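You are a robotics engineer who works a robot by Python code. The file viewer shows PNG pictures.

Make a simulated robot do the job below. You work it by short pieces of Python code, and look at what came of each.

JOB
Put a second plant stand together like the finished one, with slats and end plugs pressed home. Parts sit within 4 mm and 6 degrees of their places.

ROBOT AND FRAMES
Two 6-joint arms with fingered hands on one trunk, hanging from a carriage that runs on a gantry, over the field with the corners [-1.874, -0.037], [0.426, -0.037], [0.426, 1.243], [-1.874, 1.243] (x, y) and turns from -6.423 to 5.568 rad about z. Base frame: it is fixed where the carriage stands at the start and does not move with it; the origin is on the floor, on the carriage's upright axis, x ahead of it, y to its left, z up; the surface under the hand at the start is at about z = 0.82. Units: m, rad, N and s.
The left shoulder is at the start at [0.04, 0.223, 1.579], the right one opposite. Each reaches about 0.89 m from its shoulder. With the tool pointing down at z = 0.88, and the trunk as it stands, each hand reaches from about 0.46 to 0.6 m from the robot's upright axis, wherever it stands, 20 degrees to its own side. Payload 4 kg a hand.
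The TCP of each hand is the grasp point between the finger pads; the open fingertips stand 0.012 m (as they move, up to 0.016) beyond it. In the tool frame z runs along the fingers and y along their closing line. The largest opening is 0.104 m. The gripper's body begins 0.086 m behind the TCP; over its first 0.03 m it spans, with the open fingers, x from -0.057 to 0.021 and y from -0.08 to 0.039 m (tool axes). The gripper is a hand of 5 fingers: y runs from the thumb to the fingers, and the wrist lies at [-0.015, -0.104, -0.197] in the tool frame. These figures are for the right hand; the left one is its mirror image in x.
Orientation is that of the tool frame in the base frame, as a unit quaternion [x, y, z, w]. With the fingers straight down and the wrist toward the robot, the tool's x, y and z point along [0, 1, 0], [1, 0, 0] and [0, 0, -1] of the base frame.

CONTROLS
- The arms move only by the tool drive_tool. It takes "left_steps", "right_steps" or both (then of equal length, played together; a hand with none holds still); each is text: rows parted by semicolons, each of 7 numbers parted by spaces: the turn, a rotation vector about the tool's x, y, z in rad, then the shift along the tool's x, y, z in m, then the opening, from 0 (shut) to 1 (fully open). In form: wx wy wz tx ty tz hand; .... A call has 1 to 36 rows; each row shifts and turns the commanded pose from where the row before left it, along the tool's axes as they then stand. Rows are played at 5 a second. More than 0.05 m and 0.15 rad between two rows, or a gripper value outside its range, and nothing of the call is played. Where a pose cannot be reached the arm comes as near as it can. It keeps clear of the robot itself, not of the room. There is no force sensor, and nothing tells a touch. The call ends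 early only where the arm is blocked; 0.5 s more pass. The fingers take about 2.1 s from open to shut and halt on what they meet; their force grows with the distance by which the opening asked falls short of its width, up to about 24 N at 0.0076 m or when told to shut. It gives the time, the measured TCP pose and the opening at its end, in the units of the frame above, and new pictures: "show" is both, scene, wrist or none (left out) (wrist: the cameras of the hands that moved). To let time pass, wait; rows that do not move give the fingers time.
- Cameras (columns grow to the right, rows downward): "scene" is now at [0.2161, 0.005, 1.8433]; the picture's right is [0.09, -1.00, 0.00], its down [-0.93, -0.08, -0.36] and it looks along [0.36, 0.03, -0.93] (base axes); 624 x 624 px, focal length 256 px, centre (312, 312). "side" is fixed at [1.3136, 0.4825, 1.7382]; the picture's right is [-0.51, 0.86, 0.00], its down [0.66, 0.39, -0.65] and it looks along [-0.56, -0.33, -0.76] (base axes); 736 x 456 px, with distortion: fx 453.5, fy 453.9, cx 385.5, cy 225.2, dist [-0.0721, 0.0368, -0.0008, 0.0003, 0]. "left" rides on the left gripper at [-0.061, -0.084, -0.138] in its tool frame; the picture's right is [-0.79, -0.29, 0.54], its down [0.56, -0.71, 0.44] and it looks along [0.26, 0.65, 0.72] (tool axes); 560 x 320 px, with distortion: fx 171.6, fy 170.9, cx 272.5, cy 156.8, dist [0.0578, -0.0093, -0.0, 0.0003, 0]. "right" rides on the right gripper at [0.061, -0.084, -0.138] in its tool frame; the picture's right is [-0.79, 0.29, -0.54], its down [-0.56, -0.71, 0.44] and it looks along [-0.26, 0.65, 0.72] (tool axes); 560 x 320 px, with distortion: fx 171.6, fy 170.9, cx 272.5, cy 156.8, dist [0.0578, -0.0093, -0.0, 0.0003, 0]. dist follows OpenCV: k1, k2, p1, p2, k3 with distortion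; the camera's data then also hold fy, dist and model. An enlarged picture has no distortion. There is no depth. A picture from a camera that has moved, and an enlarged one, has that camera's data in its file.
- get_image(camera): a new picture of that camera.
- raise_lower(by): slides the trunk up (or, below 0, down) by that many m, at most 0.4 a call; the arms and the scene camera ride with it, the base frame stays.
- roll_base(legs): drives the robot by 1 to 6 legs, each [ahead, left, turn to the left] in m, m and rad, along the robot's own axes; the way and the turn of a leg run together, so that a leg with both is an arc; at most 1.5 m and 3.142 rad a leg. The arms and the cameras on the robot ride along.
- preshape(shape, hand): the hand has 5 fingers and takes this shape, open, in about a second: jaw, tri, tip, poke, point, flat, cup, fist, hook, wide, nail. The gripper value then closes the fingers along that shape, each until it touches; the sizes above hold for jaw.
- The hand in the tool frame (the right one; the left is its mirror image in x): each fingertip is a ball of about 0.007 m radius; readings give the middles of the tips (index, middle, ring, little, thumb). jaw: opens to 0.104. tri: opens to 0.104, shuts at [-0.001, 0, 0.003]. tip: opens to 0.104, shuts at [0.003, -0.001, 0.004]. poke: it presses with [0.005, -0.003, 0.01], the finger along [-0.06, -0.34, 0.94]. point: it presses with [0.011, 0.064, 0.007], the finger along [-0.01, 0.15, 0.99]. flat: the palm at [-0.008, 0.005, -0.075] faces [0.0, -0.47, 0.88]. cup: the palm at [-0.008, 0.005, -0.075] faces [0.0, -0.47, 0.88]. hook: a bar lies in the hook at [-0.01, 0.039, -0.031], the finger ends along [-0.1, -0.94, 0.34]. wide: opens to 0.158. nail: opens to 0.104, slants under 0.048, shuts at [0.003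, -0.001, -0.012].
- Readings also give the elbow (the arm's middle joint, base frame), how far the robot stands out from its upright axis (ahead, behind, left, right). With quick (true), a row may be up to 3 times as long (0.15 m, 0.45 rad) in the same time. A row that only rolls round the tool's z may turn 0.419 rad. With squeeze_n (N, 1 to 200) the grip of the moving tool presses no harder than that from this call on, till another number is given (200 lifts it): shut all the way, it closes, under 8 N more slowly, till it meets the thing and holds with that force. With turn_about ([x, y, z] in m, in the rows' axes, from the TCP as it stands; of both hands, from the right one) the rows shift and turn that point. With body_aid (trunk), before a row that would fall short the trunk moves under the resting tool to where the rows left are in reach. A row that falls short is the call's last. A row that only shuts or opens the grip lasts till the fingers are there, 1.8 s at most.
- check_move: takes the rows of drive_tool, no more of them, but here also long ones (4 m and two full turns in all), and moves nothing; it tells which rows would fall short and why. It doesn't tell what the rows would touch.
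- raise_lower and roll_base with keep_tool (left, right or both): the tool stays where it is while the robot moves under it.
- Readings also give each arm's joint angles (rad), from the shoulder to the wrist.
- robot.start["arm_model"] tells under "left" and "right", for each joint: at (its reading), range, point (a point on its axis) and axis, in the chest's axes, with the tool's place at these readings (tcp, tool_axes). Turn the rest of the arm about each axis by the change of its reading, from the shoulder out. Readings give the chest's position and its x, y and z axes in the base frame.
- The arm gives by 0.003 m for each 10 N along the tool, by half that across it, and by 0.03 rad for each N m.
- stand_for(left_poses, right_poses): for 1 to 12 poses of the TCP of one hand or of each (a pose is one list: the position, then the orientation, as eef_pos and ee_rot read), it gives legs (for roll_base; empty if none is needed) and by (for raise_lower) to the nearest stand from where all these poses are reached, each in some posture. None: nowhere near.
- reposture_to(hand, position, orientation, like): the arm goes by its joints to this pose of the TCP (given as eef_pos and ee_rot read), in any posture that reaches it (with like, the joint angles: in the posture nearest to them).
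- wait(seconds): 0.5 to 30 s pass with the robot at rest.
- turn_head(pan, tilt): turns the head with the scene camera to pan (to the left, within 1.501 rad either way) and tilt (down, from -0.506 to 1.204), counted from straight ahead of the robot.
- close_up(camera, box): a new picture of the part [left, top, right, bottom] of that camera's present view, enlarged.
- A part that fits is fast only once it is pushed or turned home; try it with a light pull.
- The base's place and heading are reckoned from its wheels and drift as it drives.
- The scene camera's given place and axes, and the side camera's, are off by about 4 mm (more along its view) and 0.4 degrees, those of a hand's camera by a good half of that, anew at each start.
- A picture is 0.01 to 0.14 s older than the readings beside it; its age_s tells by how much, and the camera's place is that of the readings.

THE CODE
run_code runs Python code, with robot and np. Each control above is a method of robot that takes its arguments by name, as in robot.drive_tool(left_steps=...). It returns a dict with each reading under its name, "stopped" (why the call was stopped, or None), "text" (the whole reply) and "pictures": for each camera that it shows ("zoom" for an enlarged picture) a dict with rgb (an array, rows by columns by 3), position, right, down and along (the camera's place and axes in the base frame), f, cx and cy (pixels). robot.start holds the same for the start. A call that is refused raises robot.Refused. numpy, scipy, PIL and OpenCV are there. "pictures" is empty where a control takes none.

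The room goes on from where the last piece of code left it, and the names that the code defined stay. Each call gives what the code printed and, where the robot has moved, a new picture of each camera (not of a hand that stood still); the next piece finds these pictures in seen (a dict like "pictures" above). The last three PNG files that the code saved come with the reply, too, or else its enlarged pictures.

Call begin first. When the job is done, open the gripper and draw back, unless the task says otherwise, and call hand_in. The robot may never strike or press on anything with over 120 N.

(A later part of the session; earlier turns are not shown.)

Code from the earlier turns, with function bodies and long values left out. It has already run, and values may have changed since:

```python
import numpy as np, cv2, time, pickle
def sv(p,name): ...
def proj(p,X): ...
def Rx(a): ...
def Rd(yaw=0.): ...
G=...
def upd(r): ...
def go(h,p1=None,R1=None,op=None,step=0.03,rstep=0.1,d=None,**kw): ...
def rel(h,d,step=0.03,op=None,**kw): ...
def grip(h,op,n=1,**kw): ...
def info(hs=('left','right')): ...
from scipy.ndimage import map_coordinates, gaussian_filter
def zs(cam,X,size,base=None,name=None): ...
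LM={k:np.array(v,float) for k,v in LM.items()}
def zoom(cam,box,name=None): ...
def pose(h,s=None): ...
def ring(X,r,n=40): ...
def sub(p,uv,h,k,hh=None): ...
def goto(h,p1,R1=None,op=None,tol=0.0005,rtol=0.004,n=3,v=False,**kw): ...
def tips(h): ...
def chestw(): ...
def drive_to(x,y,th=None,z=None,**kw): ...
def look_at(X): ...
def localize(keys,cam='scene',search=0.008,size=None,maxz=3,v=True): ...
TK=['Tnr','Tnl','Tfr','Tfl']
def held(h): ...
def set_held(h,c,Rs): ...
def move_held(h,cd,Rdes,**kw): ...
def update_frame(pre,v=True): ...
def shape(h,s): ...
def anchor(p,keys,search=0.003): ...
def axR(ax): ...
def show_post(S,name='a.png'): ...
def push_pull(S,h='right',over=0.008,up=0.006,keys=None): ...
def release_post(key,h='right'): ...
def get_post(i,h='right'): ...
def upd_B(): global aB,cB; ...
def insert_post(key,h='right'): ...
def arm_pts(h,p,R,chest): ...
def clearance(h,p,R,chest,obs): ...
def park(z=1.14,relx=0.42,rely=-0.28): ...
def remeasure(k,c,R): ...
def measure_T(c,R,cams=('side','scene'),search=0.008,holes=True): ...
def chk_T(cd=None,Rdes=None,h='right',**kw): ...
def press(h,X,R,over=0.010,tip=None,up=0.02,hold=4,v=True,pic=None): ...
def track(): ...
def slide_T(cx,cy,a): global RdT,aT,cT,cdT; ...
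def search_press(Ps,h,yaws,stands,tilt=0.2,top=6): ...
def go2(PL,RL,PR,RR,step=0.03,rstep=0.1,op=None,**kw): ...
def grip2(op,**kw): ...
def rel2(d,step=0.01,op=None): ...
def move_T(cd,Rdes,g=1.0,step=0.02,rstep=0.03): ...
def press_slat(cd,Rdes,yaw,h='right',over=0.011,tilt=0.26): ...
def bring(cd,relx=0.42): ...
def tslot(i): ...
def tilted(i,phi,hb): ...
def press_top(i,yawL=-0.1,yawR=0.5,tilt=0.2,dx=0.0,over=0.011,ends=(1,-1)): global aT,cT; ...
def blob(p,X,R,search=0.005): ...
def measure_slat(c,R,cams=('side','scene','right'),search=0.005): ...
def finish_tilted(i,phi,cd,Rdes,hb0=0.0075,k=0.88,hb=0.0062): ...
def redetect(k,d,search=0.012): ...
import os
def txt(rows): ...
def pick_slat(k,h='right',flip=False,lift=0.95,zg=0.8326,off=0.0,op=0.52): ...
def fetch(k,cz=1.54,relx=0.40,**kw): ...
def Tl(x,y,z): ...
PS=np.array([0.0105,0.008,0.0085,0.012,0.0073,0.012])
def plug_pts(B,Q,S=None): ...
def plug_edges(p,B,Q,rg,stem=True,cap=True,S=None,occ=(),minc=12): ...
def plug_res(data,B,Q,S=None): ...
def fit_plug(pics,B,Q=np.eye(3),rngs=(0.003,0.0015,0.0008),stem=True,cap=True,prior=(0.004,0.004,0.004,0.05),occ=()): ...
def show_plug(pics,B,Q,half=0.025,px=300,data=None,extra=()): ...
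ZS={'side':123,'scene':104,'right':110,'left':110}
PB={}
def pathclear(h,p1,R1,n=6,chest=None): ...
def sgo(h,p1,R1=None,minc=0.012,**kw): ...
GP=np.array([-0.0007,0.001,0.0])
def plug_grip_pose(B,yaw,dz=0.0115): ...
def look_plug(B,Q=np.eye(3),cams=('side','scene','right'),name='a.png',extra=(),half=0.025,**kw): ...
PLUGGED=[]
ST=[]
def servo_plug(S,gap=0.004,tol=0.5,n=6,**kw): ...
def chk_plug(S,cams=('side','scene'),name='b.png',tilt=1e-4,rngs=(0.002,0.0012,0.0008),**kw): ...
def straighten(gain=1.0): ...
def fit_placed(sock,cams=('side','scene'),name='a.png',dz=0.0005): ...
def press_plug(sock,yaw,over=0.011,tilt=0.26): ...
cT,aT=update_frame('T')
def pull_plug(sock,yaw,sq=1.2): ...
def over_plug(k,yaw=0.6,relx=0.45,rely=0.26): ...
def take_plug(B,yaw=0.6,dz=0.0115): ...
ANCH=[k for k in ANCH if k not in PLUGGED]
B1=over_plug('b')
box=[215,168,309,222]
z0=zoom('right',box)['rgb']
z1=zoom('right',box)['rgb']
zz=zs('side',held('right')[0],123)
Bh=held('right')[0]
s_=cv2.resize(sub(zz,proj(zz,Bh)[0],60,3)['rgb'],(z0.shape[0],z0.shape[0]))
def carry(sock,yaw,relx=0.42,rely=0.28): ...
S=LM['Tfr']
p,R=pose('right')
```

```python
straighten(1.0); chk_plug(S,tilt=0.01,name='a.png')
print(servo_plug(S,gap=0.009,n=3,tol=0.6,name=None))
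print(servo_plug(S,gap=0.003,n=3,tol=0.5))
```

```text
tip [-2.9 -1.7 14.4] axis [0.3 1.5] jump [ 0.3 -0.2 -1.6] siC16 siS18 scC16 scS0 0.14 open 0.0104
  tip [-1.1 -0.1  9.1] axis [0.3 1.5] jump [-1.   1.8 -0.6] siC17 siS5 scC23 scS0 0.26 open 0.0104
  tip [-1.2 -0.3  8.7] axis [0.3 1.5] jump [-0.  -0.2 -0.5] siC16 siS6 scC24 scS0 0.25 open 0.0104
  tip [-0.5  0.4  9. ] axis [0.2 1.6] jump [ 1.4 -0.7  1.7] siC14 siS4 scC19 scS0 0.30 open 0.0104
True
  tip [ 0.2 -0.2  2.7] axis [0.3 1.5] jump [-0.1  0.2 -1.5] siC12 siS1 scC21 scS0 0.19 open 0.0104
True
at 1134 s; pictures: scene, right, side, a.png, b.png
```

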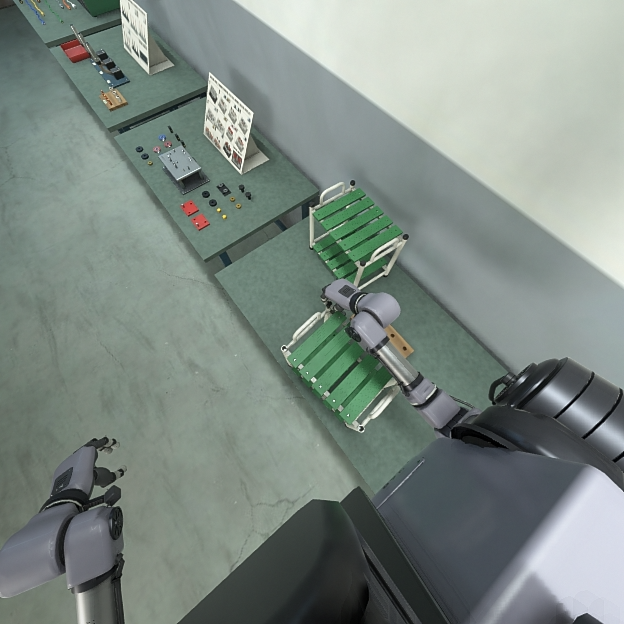

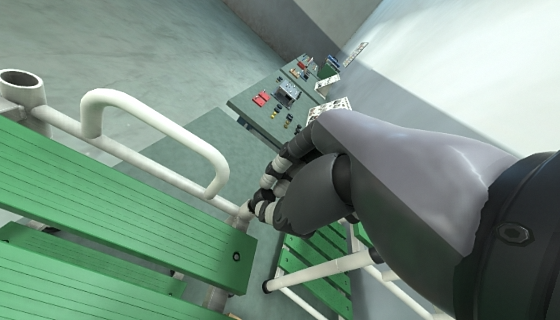

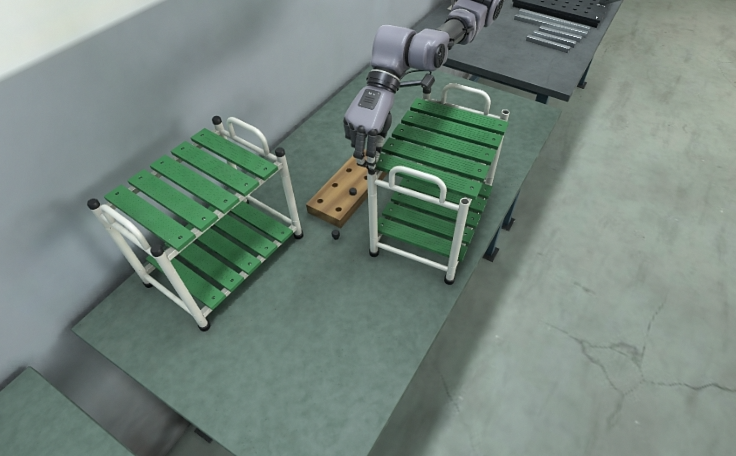

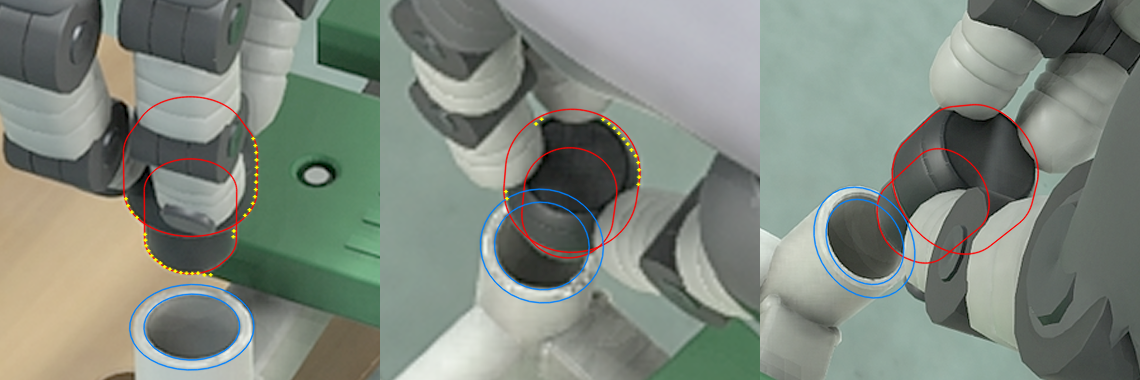

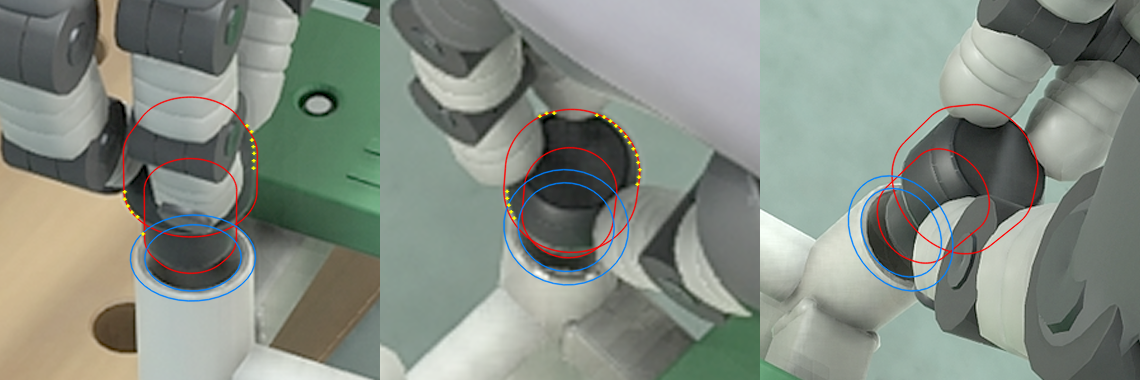

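```python
def insert_plug(sock):
    S=LM[sock]
    rel('right',[0,0,-0.008],step=0.002); e=chk_plug(S,name='a.png',stem=False)
    if not(np.linalg.norm(e[:2])<1.5 and e[2]<-3.0): return False
    rel('right',[-0.3e-3*e[0],-0.3e-3*e[1],-0.011-e[2]*1e-3],step=0.002); e=chk_plug(S,stem=False,name=None)
    if not(np.linalg.norm(e[:2])<1.5 and e[2]<-8.0): return False
    grip('right',0.3); grip('right',0.3); rel('right',[0,0,0.02],step=0.007); rel('right',[0,0,0.04]); PLUGGED.append(sock)
    fit_placed(sock,name='b.png'); return True
print(insert_plug('Tfr'))
```

```text
tip [-0.   0.  -5.7] axis [0.3 1.5] jump [-1.7 -0.  -0.3] siC7 scC27 0.21 open 0.0104
  tip [  0.2  -0.3 -10.3] axis [0.3 1.5] jump [0.9 0.1 0.7] siC13 scC35 0.19 open 0.0104
Tfr plug offset [0.28 0.12 0.7 ] siC51 scC60 0.17
True
at 1140 s; pictures: scene, right, side, a.png, b.png
```

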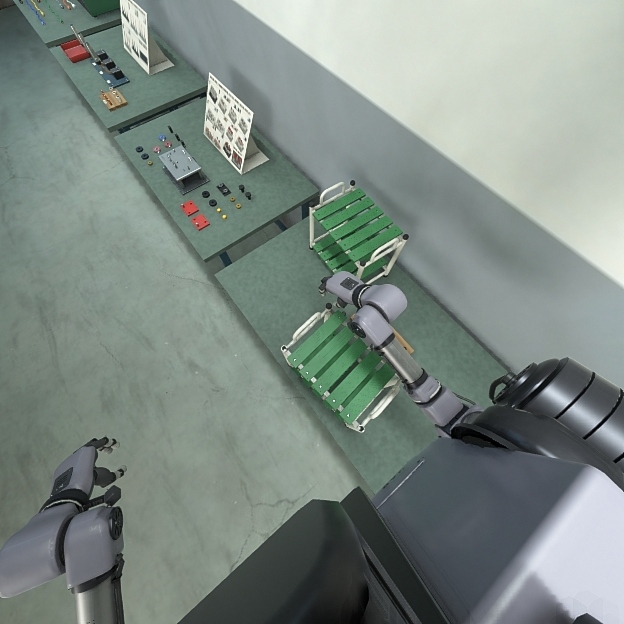

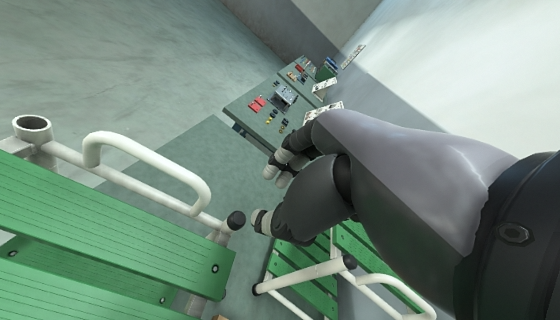

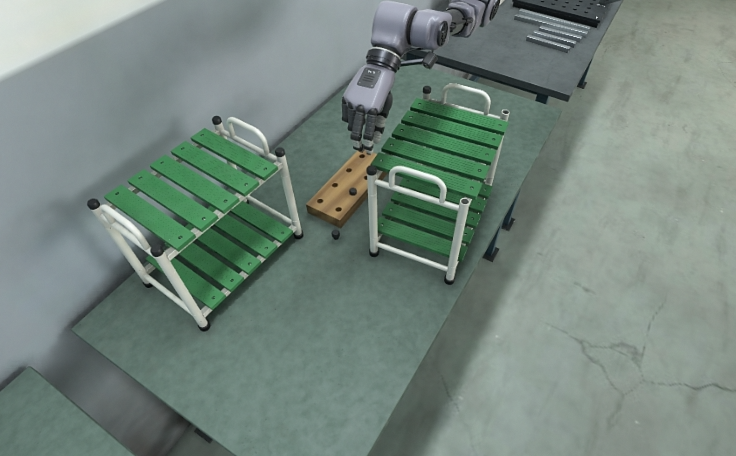

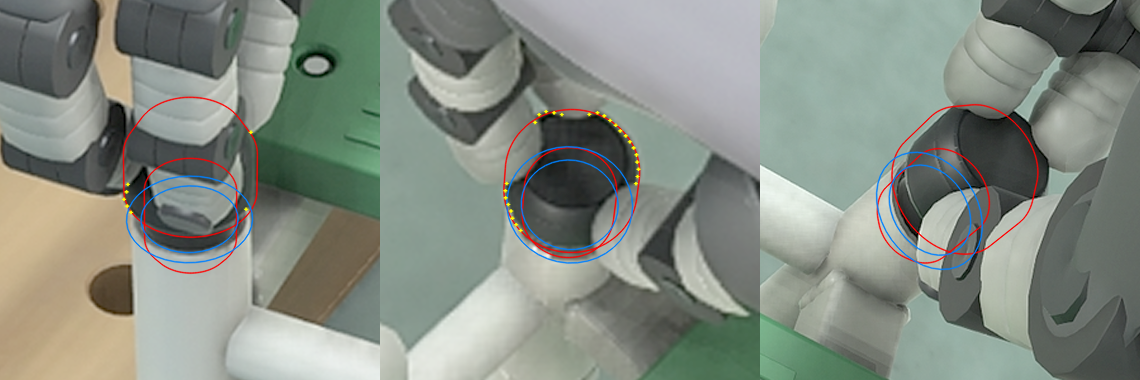

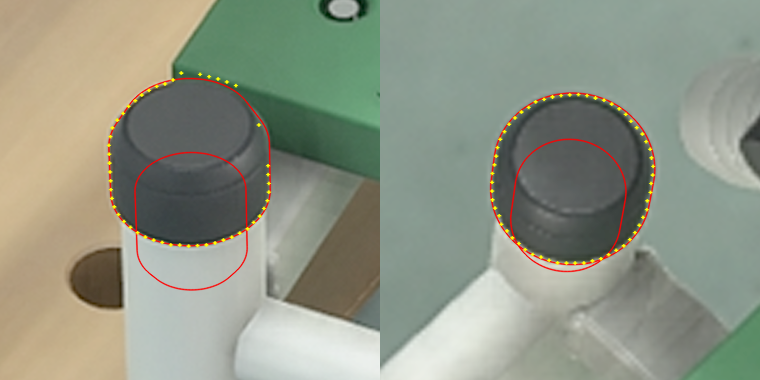

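```python
print('unpressed: plug rose',pull_plug('Tfr',0.1)); os.replace('b.png','c.png') if os.path.exists('b.png') else None
e,_=fit_placed('Tfr',name=None)
if np.linalg.norm(e)<1.5:
    press_plug('Tfr',0.1); cT,aT=update_frame('T')
    print('pressed: plug rose',pull_plug('Tfr',0.1))
```

```text
open 0.0171 [[14.2, 9.0, 4.1], [15.4, -8.3, 4.4], [-16.6, -1.6, 3.5]]
  tip [  0.1   0.3 -11.3] axis [ 0. -0.] jump [0.1 0.3 0.3] siC11 scC31 0.08 open 0.0171
rose 5.800000000000027 open 0.0166
  tip [  1.1  -0.9 -11.5] axis [-0.  0.] jump [ 1.1 -0.9 -1.5] siC19 scC28 0.15 open 0.0166
unpressed: plug rose 0.5329280737022994
Tfr plug offset [-0.18  0.5   0.77] siC49 scC60 0.14
  press dev [ 1.8  0.1 -0.3] F~36 tip [0.0052, -0.0013, 0.0015] []
Tfr plug offset [-0.14  0.08  0.8 ] siC53 scC60 0.15
frame T ['Tnl', 'Tfl'] moved [ 0.1 -0.1] 0.0003 res 0.23
open 0.0156 [[13.2, 6.5, 4.1], [14.2, -8.5, 5.5], [-17.0, -2.3, 5.4]]
  tip [ -0.2  -0.1 -11.7] axis [0. 0.] jump [-0.2 -0.1 -0.1] siC12 scC32 0.19 open 0.0156
rose 2.8999999999999027 open 0.0154
  tip [ -0.2  -0.1 -11.9] axis [-0.  0.] jump [-0.2 -0.1 -1.9] siC18 scC29 0.13 open 0.0154
pressed: plug rose 0.05789140787192437
at 1172 s; pictures: scene, right, side, c.png, a.png, b.png
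```

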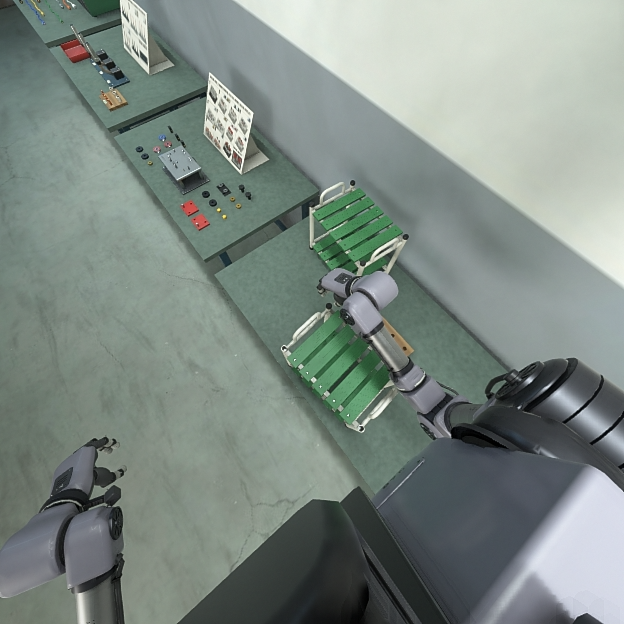

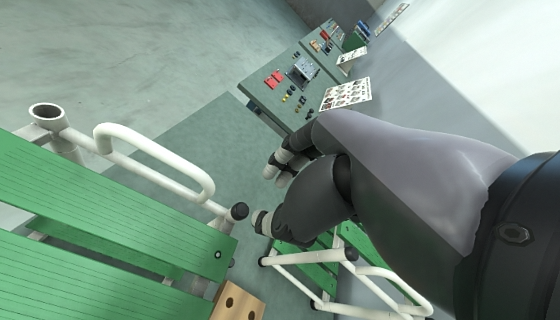

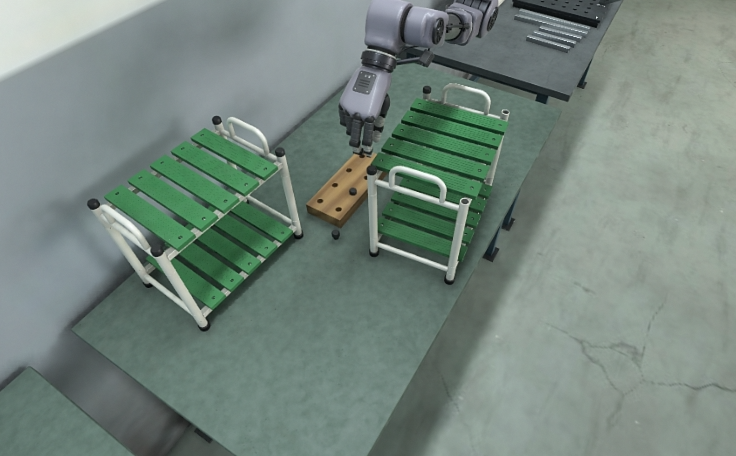

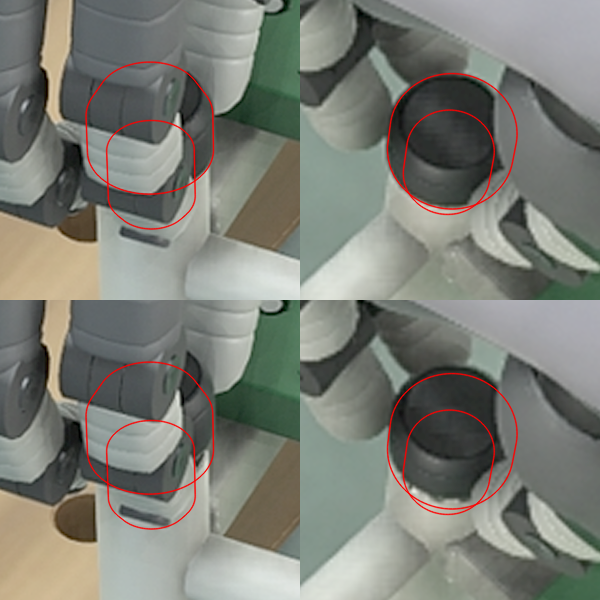

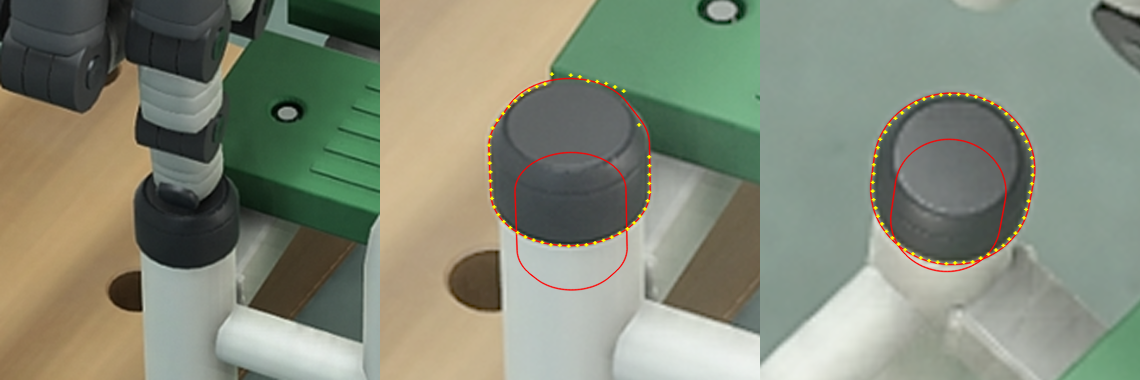

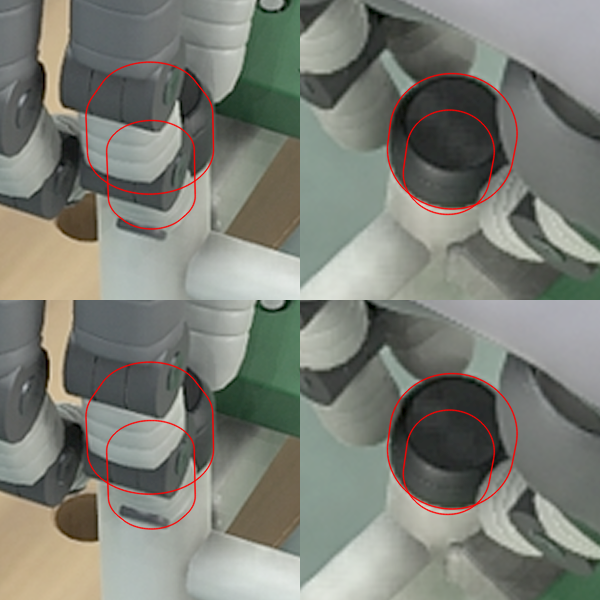

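```python
def take_plug(B,yaw=0.6,dz=0.0108,lift=0.036):
    P,R=plug_grip_pose(B,yaw,dz)
    goto('right',P+[0,0,0.008],R,n=2,tol=0.001,rtol=0.008,step=0.012)
    e=pose('right')[0]-P; rel('right',-e*[0.5,0.5,1],step=0.003); e=pose('right')[0]-P; print(e*1e3)
    if e[2]>0.0012: rel('right',[0,0,-0.001]); print((pose('right')[0]-P)*1e3)
    grip('right',0,squeeze_n=10); grip('right',0)
    print('open',G.s['right_opening'],((tips('right')[[0,1,4]]-B)*1e3).round(1).tolist())
    if not 0.0115<G.s['right_opening']<0.021: return False
    set_held('right',B,np.eye(3))
    rel('right',[0,0,lift],step=0.004)
    B2,Q2=look_plug(*held('right'),stem=True,cams=('scene','right'),name='b.png',prior=(0.0015,0.0015,0.0015,0.002),half=0.03); print('open',G.s['right_opening'])
    return 0.010<G.s['right_opening']<0.021
ANCH=[k for k in ANCH if k not in PLUGGED]
B1=over_plug('c')
if np.linalg.norm(B1[:2]-PB['c'][:2])<0.002: print(take_plug(np.r_[B1[:2],0.8548]))
```

```text
localize ['Tfl', 'sT1L', 'sT2L', 'sT2R', 'sT3L', 'sT3R', 'sT4L', 'sT4R'] shift mm [-0.3 -0.2] rot 0.0003 res max 0.34 off [-0.0012  0.0012 -0.0003]
  plug [ 0.6112 -0.0356  0.8549] d [ 0.   0.3 -0.3] axis [-0.  0.] scC60 riC47 0.18
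[0.3302 0.0245 1.7   ]
[1.2305 0.8241 2.7   ]
open 0.0137 [[6.9, 12.9, 9.3], [14.3, -2.3, 9.4], [-13.7, -9.8, 8.1]]
  plug [ 0.6122 -0.0341  0.8849] d [ 1.5 -1.4 -3.6] axis [-0.1 -0.2] scC17 scS0 riC15 riS8 0.11
open 0.013
True
at 1190 s; pictures: scene, right, left, side, a.png, b.png
```

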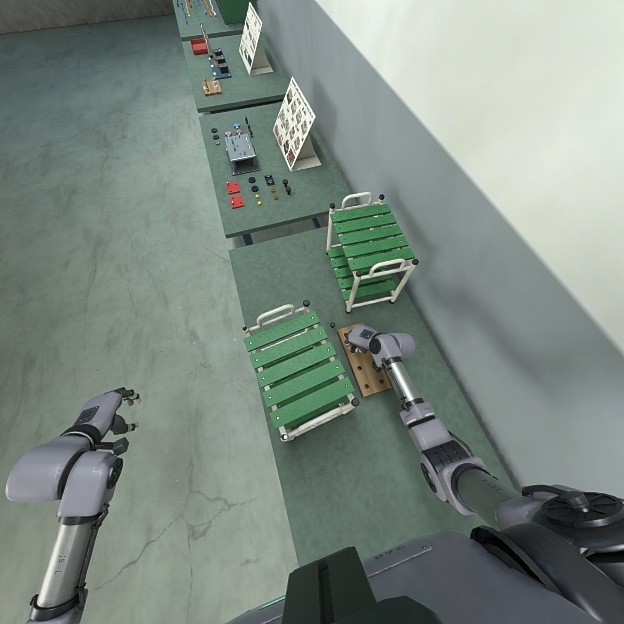

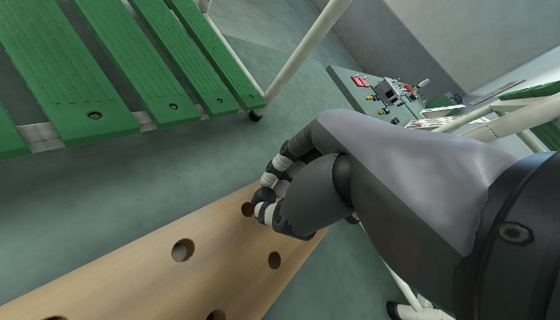

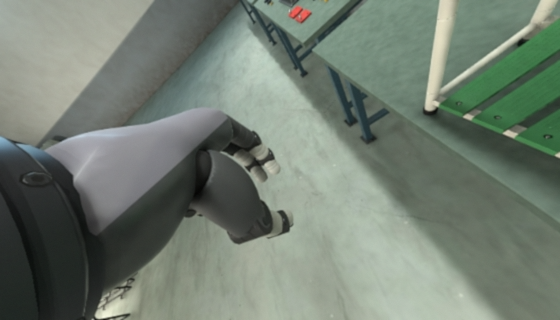

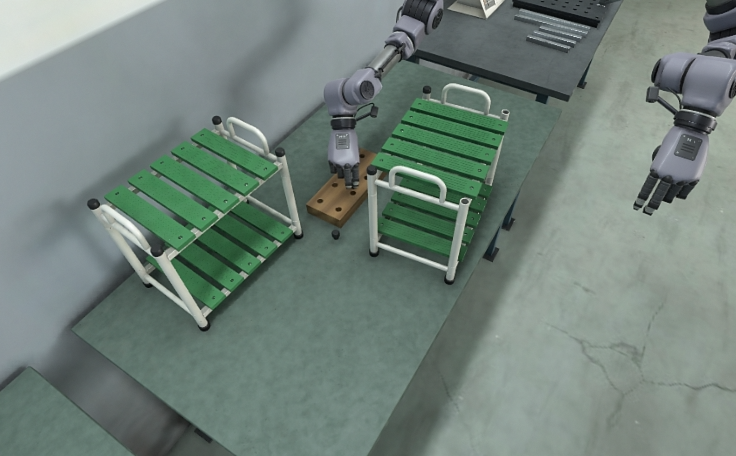

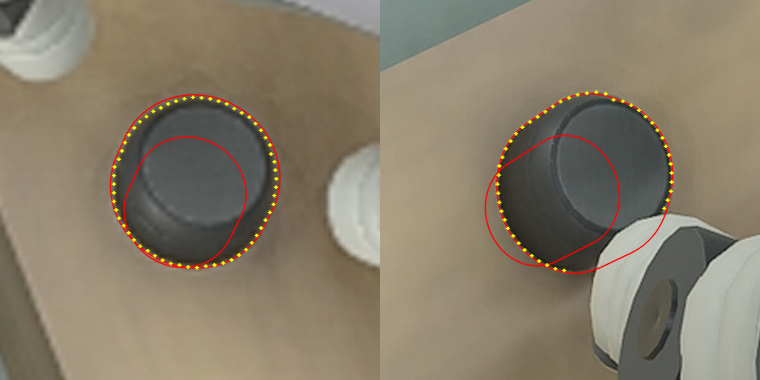

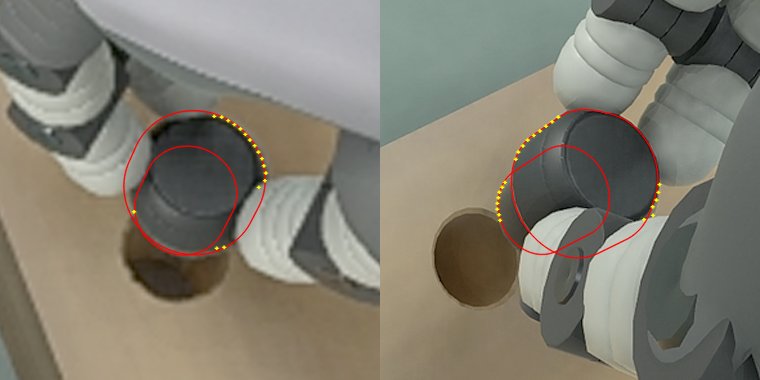

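```python
carry('Tfl',0.65,relx=0.42,rely=0.26)
S=LM['Tfl']; p,R=pose('right'); set_held('right',p+Rd(0.65)@GP-[0,0,0.013],np.eye(3))
move_held('right',S+[0,0,0.012+0.016],np.eye(3),step=0.015)
chk_plug(S,rngs=(0.003,0.002,0.0012,0.0008),name='a.png',tilt=0.01); chk_plug(S,tilt=0.02)
zs('side',S+[0,-0.03,0.04],130,name='c.png'); info('right')
```

```text
open 0.0129
open 0.013
localize ['Tnl', 'sT0L', 'sT0R', 'sT1L', 'sT1R', 'sT2L', 'sT2R', 'sT3L', 'sT4L', 'Tfl'] shift mm [0.8 0.3] rot -0.0000 res max 0.38 off [-0.0004  0.0015 -0.0003]
  tip [-1.8 -0.8 12.4] axis [-0.1  0.1] jump [-3.1 -0.4 -3.7] siC4 siS8 scC25 scS0 0.32 open 0.013
  tip [-1.6 -1.  12.7] axis [-0.4  1.2] jump [0.  0.1 0.3] siC4 siS8 scC25 scS0 0.28 open 0.013
right [0.7137 0.3057 1.1411] ypr [37.1  -2.31  0.25] open 0.013 tri q [-0.14  0.26  0.    2.04  0.61 -1.28 -0.52]
base [0.2989, 0.5648, 0.002] chest [0.2952, 0.5658, 1.6202] head [-0.944, 1.152] t 1200.4
at 1200 s; pictures: scene, right, left, side, a.png, b.png, c.png
```

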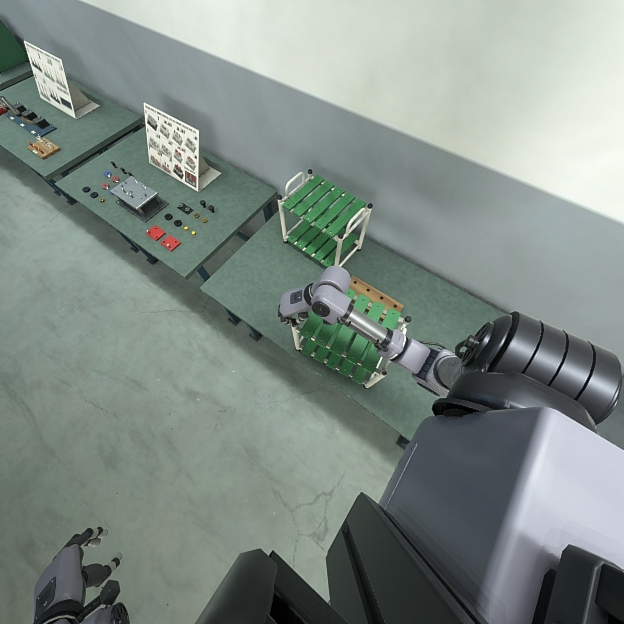

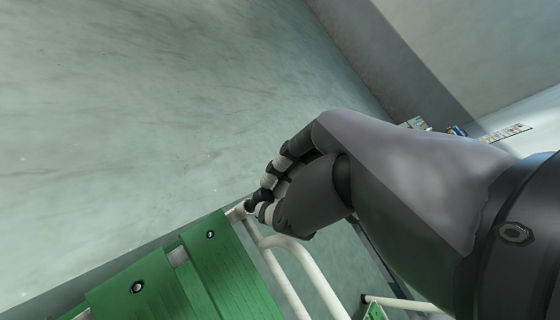

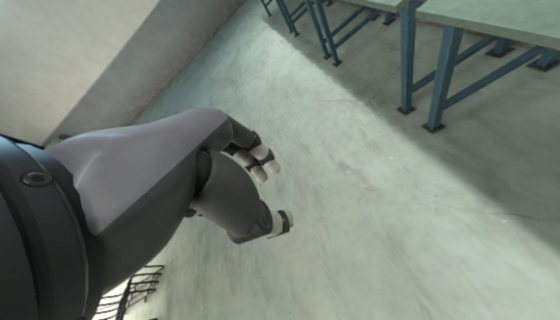

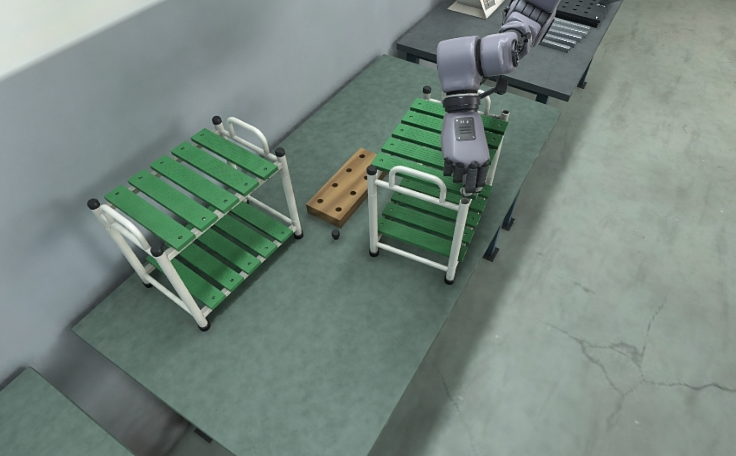

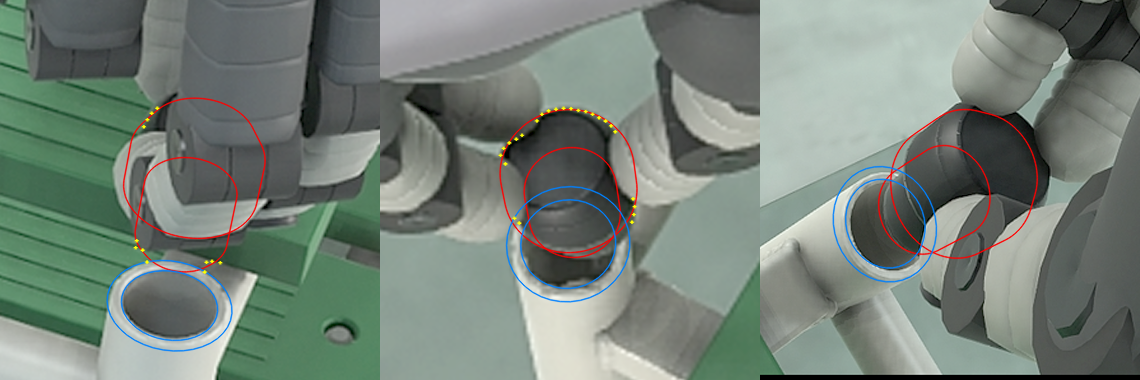

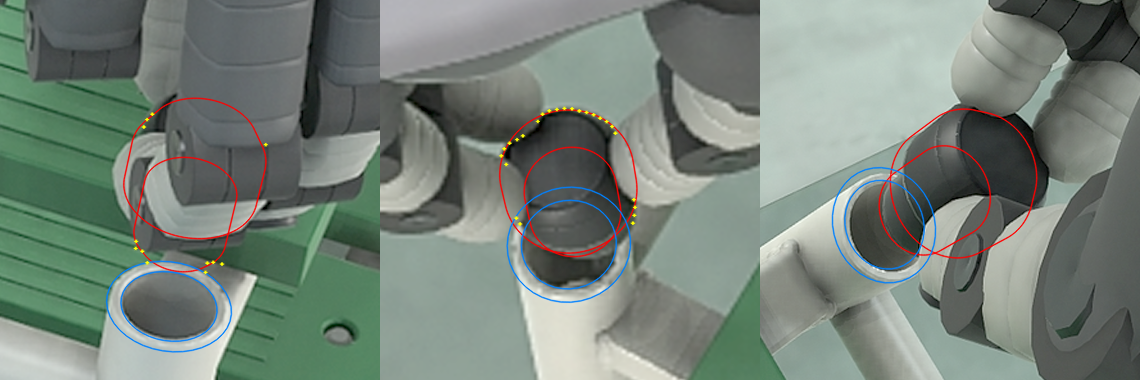

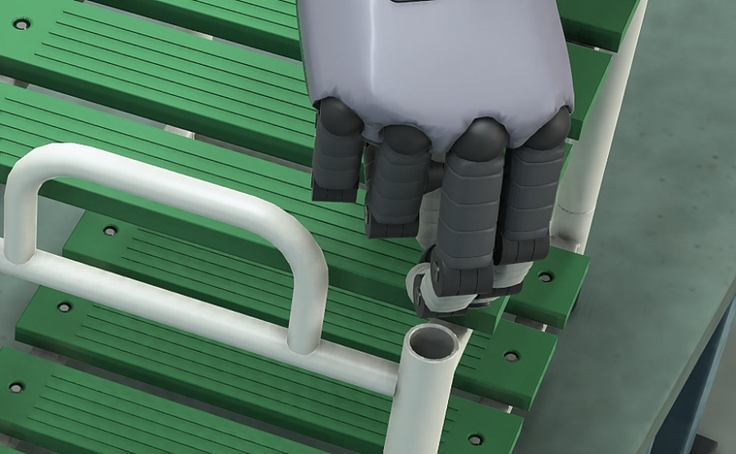

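```python
rel('right',[0,0,0.035]); 
p,R=pose('right'); Rn=Rd(-0.3)@Rx(-0.045); ch,_=chestw()
go('right',[p[0],p[1]-0.07,1.19],Rn,rstep=0.1)
drive_to(S[0]-0.43,S[1]+0.33,0); look_at(S+[-0.05,-0.05,0]); localize([k for k in TK if k not in PLUGGED]+ST,maxz=1)
p,R=pose('right'); set_held('right',p+Rd(-0.3)@GP-[0,0,0.013],np.eye(3))
move_held('right',S+[0,0,0.06],np.eye(3),step=0.015); move_held('right',S+[0,0,0.012+0.016],np.eye(3),step=0.015)
chk_plug(S,rngs=(0.003,0.002,0.0012,0.0008),name='a.png',tilt=0.01); chk_plug(S,tilt=0.02)
zs('side',S+[0,-0.03,0.04],130,name='c.png'); info('right')
```

```text
localize ['Tfl', 'sT1R', 'sT2R', 'sT3R'] shift mm [-0.4 -0.3] rot -0.0005 res max 0.37 off [-0.0009  0.0015 -0.0008]
  tip [-1.4  1.6 16.6] axis [0.1 0.2] jump [-2.6  1.9  0.2] siC8 siS10 scC11 scS0 0.27 open 0.0129
  tip [-2.1  3.6 15.1] axis [-0.2 -5.9] jump [-0.8  0.8 -1.6] siC12 siS8 scC13 scS0 0.13 open 0.0129
right [0.714  0.3068 1.1414] ypr [-16.88  -2.41  -0.22] open 0.0129 tri q [-0.17  0.11  0.    1.98 -0.13 -1.16  0.36]
base [0.2864, 0.6371, -0.0] chest [0.2846, 0.6361, 1.6206] head [-0.785, 1.079] t 1207.8
at 1208 s; pictures: scene, right, left, side, a.png, b.png, c.png
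```

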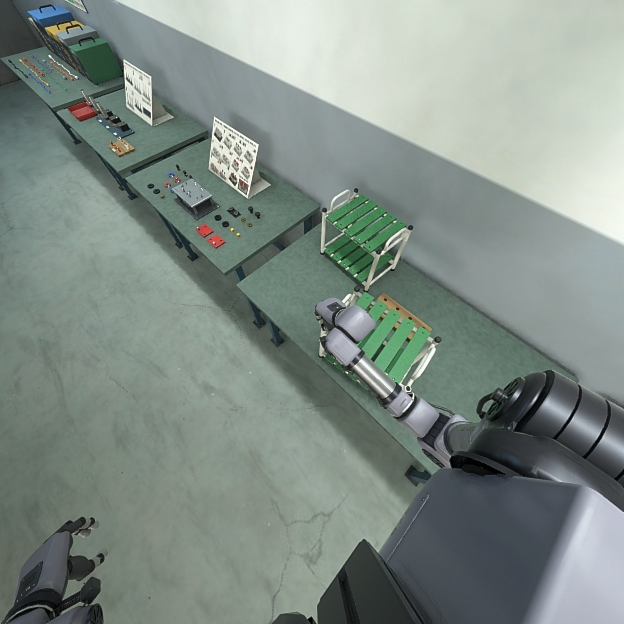

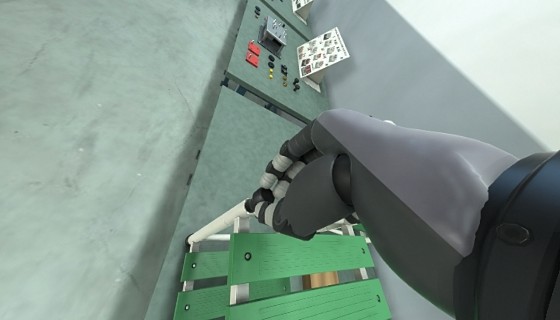

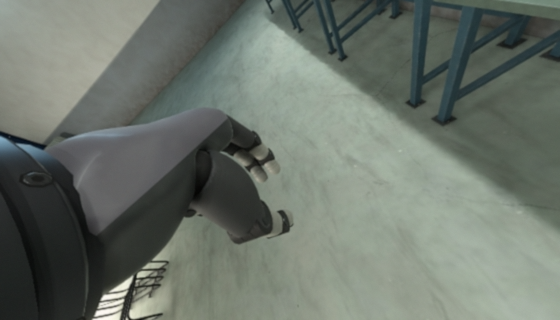

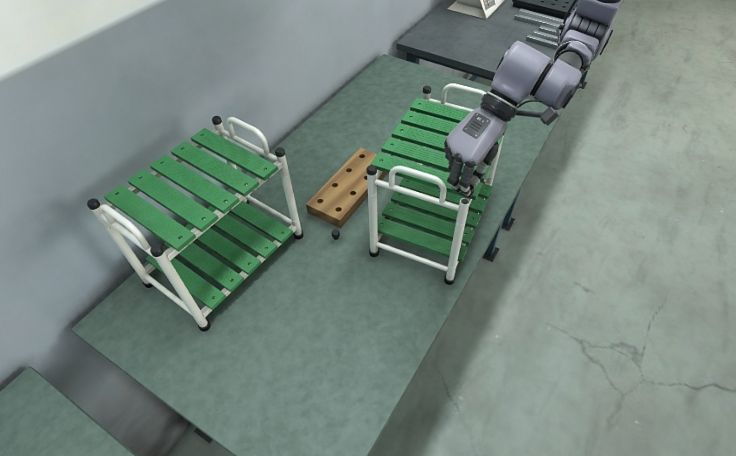

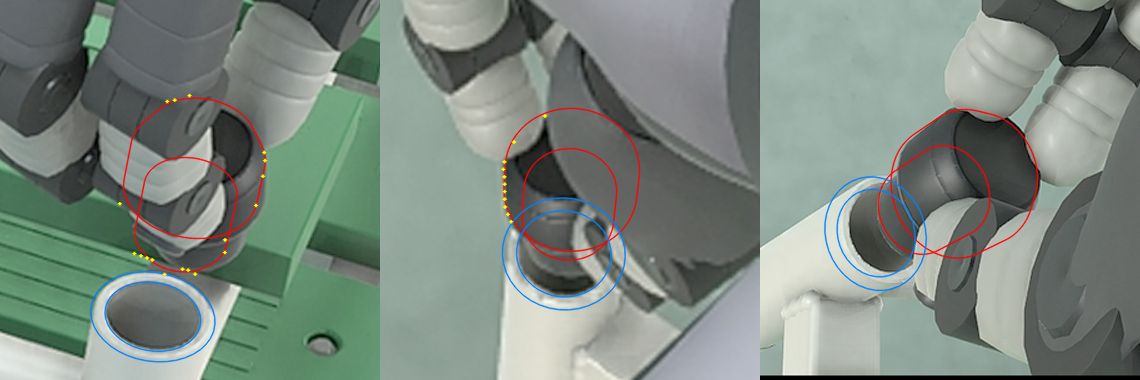

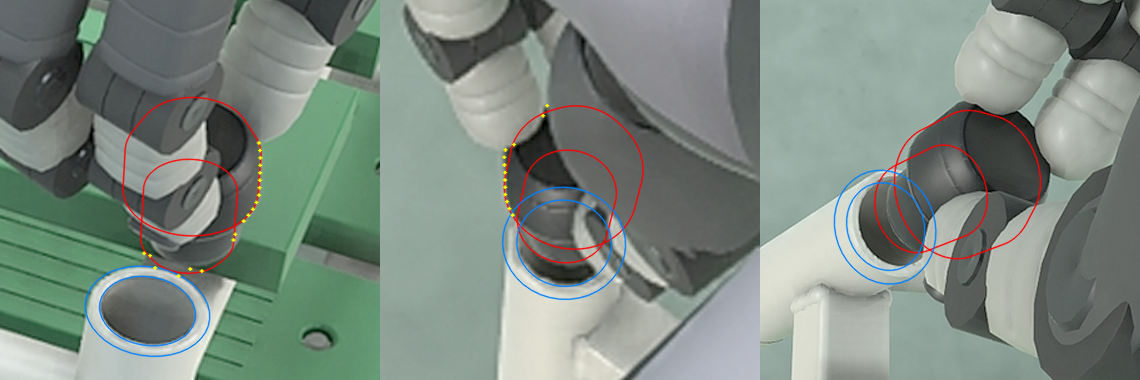

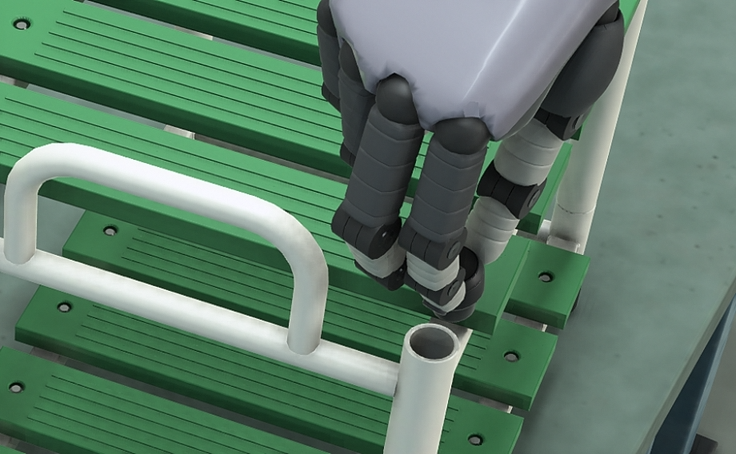

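```python
src='''
def feat(p):
    a=p['rgb'].astype(np.float32); p['gray']=gaussian_filter(a.max(2)+1.5*np.clip(a[...,1]-a[...,0]-8,0,None),0.7); return p
def chk_plug(S,cams=('side','scene','right'),name='b.png',tilt=1e-4,rngs=(0.002,0.0012,0.0008),v=True,**kw):
    B0,Q0=held('right'); pics=[]
    hk=min(ST,key=lambda k:np.linalg.norm(LM[k]-S))
    for c in cams:
        if c=='right':
            p=zs(c,(B0+LM[hk])/2,180); anchor(p,[hk],search=0.004)
            if not p['anch']: print('  wrist not anchored'); continue
        else:
            p=zs(c,B0,ZS[c])
            if c=='scene': anchor(p,[k for k in ANCH if k not in PLUGGED and np.linalg.norm(LM[k]-S)>1e-3])
        pics.append(feat(p))
    T=tips('right'); occ=[(T[i],0.0075) for i in (0,1,4)]+[(X,0.0042) for X in ring(S,0.0048,13)]+[(S,0.003)]
    B,Q=fit_plug(pics,B0,Q0,occ=occ,prior=(0.0012,0.0012,0.0012,tilt),rngs=rngs,**kw); G.pics=pics
    e=(B-PS[5]*Q[:,2]-S)*1e3
    print('  tip',e.round(1),'axis',np.degrees(Q[:2,2]).round(1),'jump',((B-B0)*1e3).round(1),G.got,'%.2f'%G.m,'open',G.s['right_opening'])
    if name: sv(show_plug(pics,B,Q,0.03,px=380,data=G.data,extra=[ring(S,0.0077),ring(S,0.01)]),name)
    set_held('right',B,Q); return e
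'''
open('/workdir/lib22.py','w').write(src); exec(src)
Bh,Qh=held('right'); set_held('right',Bh,np.eye(3))
chk_plug(S,name='a.png'); chk_plug(S,tilt=0.01)
```

```text
tip [-1.6  2.3 15.7] axis [0. 0.] jump [ 0.5 -0.1  0.6] siC13 siS13 scC13 scS0 riC20 riS1 0.24 open 0.0129
  tip [-2.2  2.2 15.5] axis [ 2.  -0.1] jump [-0.1 -0.1 -0.2] siC13 siS13 scC13 scS0 riC21 riS1 0.21 open 0.0129
at 1208 s; pictures: a.png, b.png
```

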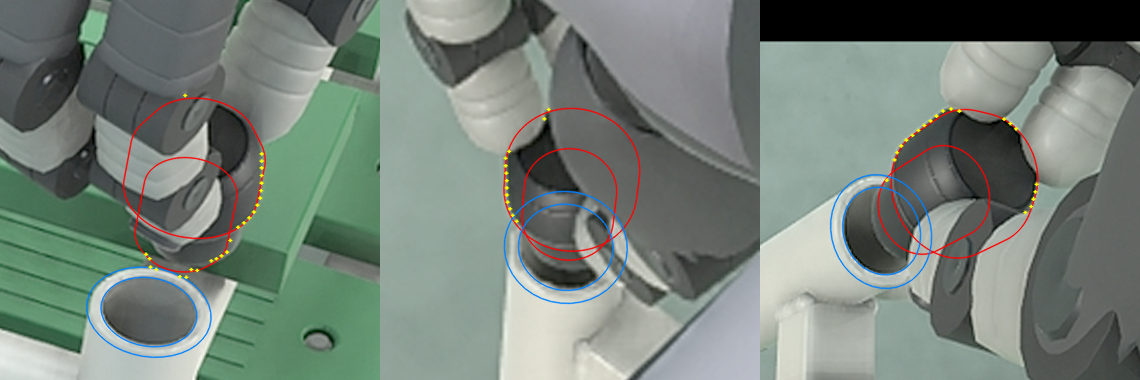

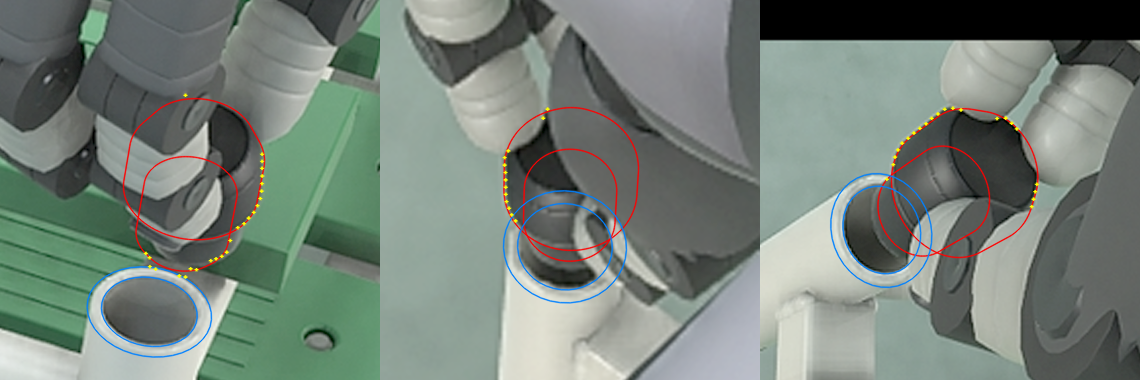

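```python
straighten(1.5); chk_plug(S,tilt=0.01,name='a.png')
print(servo_plug(S,gap=0.009,n=3,tol=0.6,name=None))
print(servo_plug(S,gap=0.003,n=3,tol=0.5))
zs('side',S+[0,-0.03,0.04],130,name='c.png');
```

```text
tip [-1.6  2.3 15.3] axis [-0.3 -0.7] jump [-0.2 -0.  -0.6] siC13 siS12 scC15 scS0 riC21 riS2 0.16 open 0.0129
  tip [-0.9  0.9  9.9] axis [-0.3 -0.7] jump [ 1.8 -0.9  0.1] siC16 siS3 scC12 scS0 riC17 riS0 0.19 open 0.0129
  tip [-0.5  0.8  9.4] axis [-0.3 -0.7] jump [-1.6  0.4  1.8] siC13 siS2 scC12 scS0 riC18 riS0 0.19 open 0.0129
  tip [-0.   0.3  8.8] axis [-0.3 -0.7] jump [ 0.5 -0.5 -0.7] siC13 siS2 scC13 scS0 riC18 riS0 0.22 open 0.0129
True
  tip [-0.9 -0.6  3.2] axis [-0.4 -0.6] jump [ 1.1  0.6 -2.3] siC13 siS0 scC11 scS0 riC19 riS0 0.13 open 0.0129
  tip [0.1 0.1 2.7] axis [-0.3 -0.7] jump [-0.3 -0.4  1.1] siC11 siS0 scC12 scS0 riC19 riS0 0.11 open 0.0129
True
at 1211 s; pictures: scene, right, side, a.png, b.png, c.png
```

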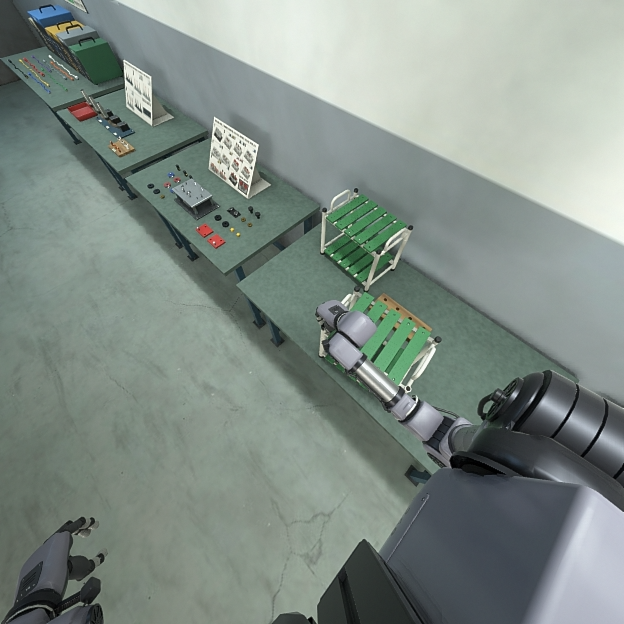

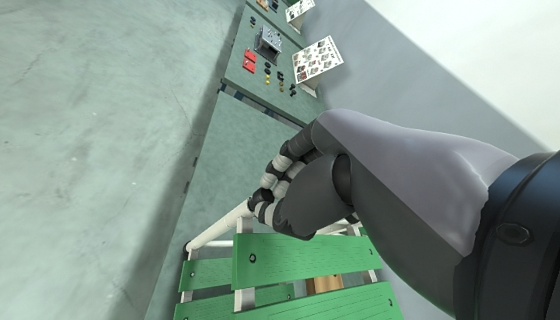

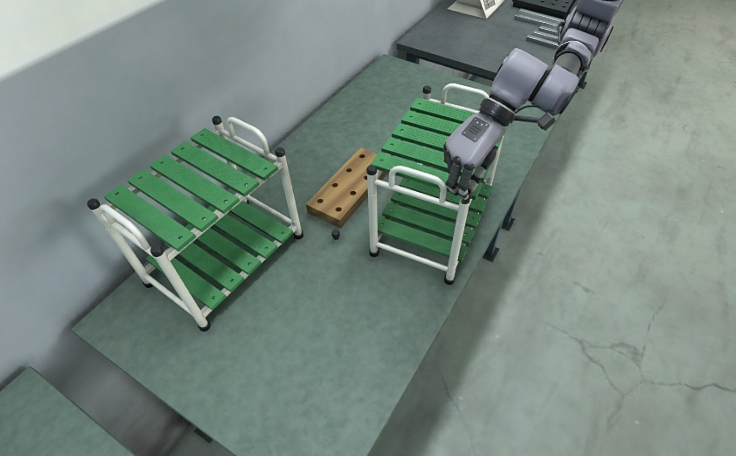

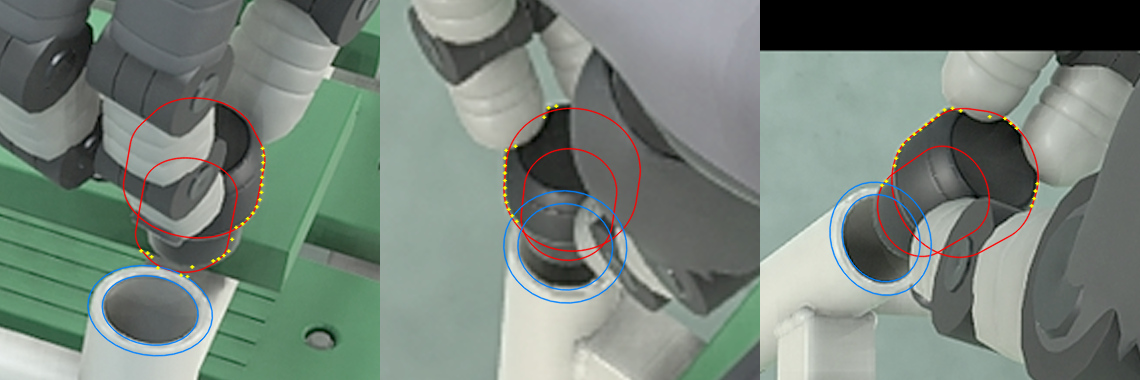

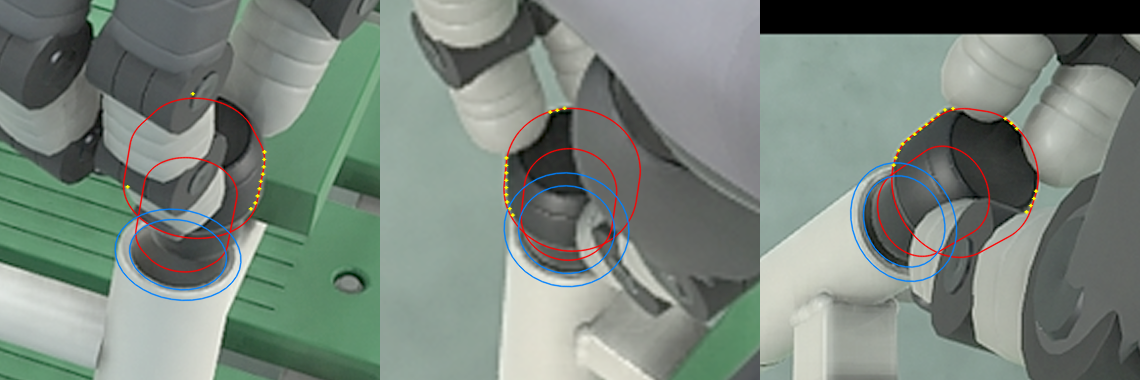

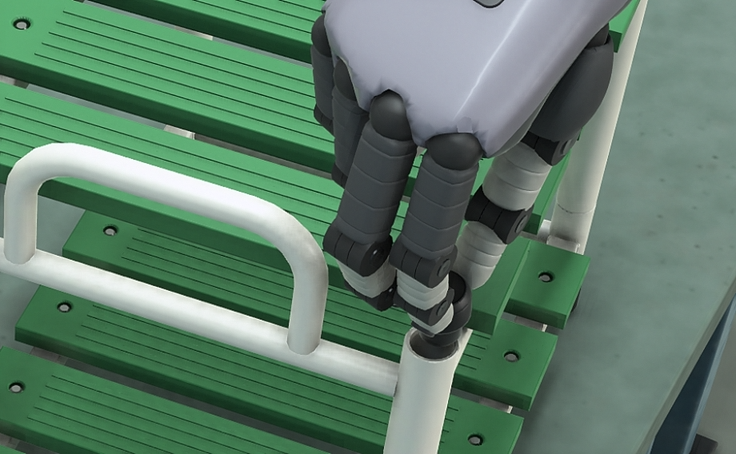

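```python
ok=insert_plug('Tfl'); print(ok)
```

```text
tip [ 1.2 -0.8 -1.3] axis [-0.7 -0.8] jump [ 0.8 -0.6  0.7] siC10 scC11 riC16 0.17 open 0.0132
False
at 1212 s; pictures: scene, right, side, a.png
```

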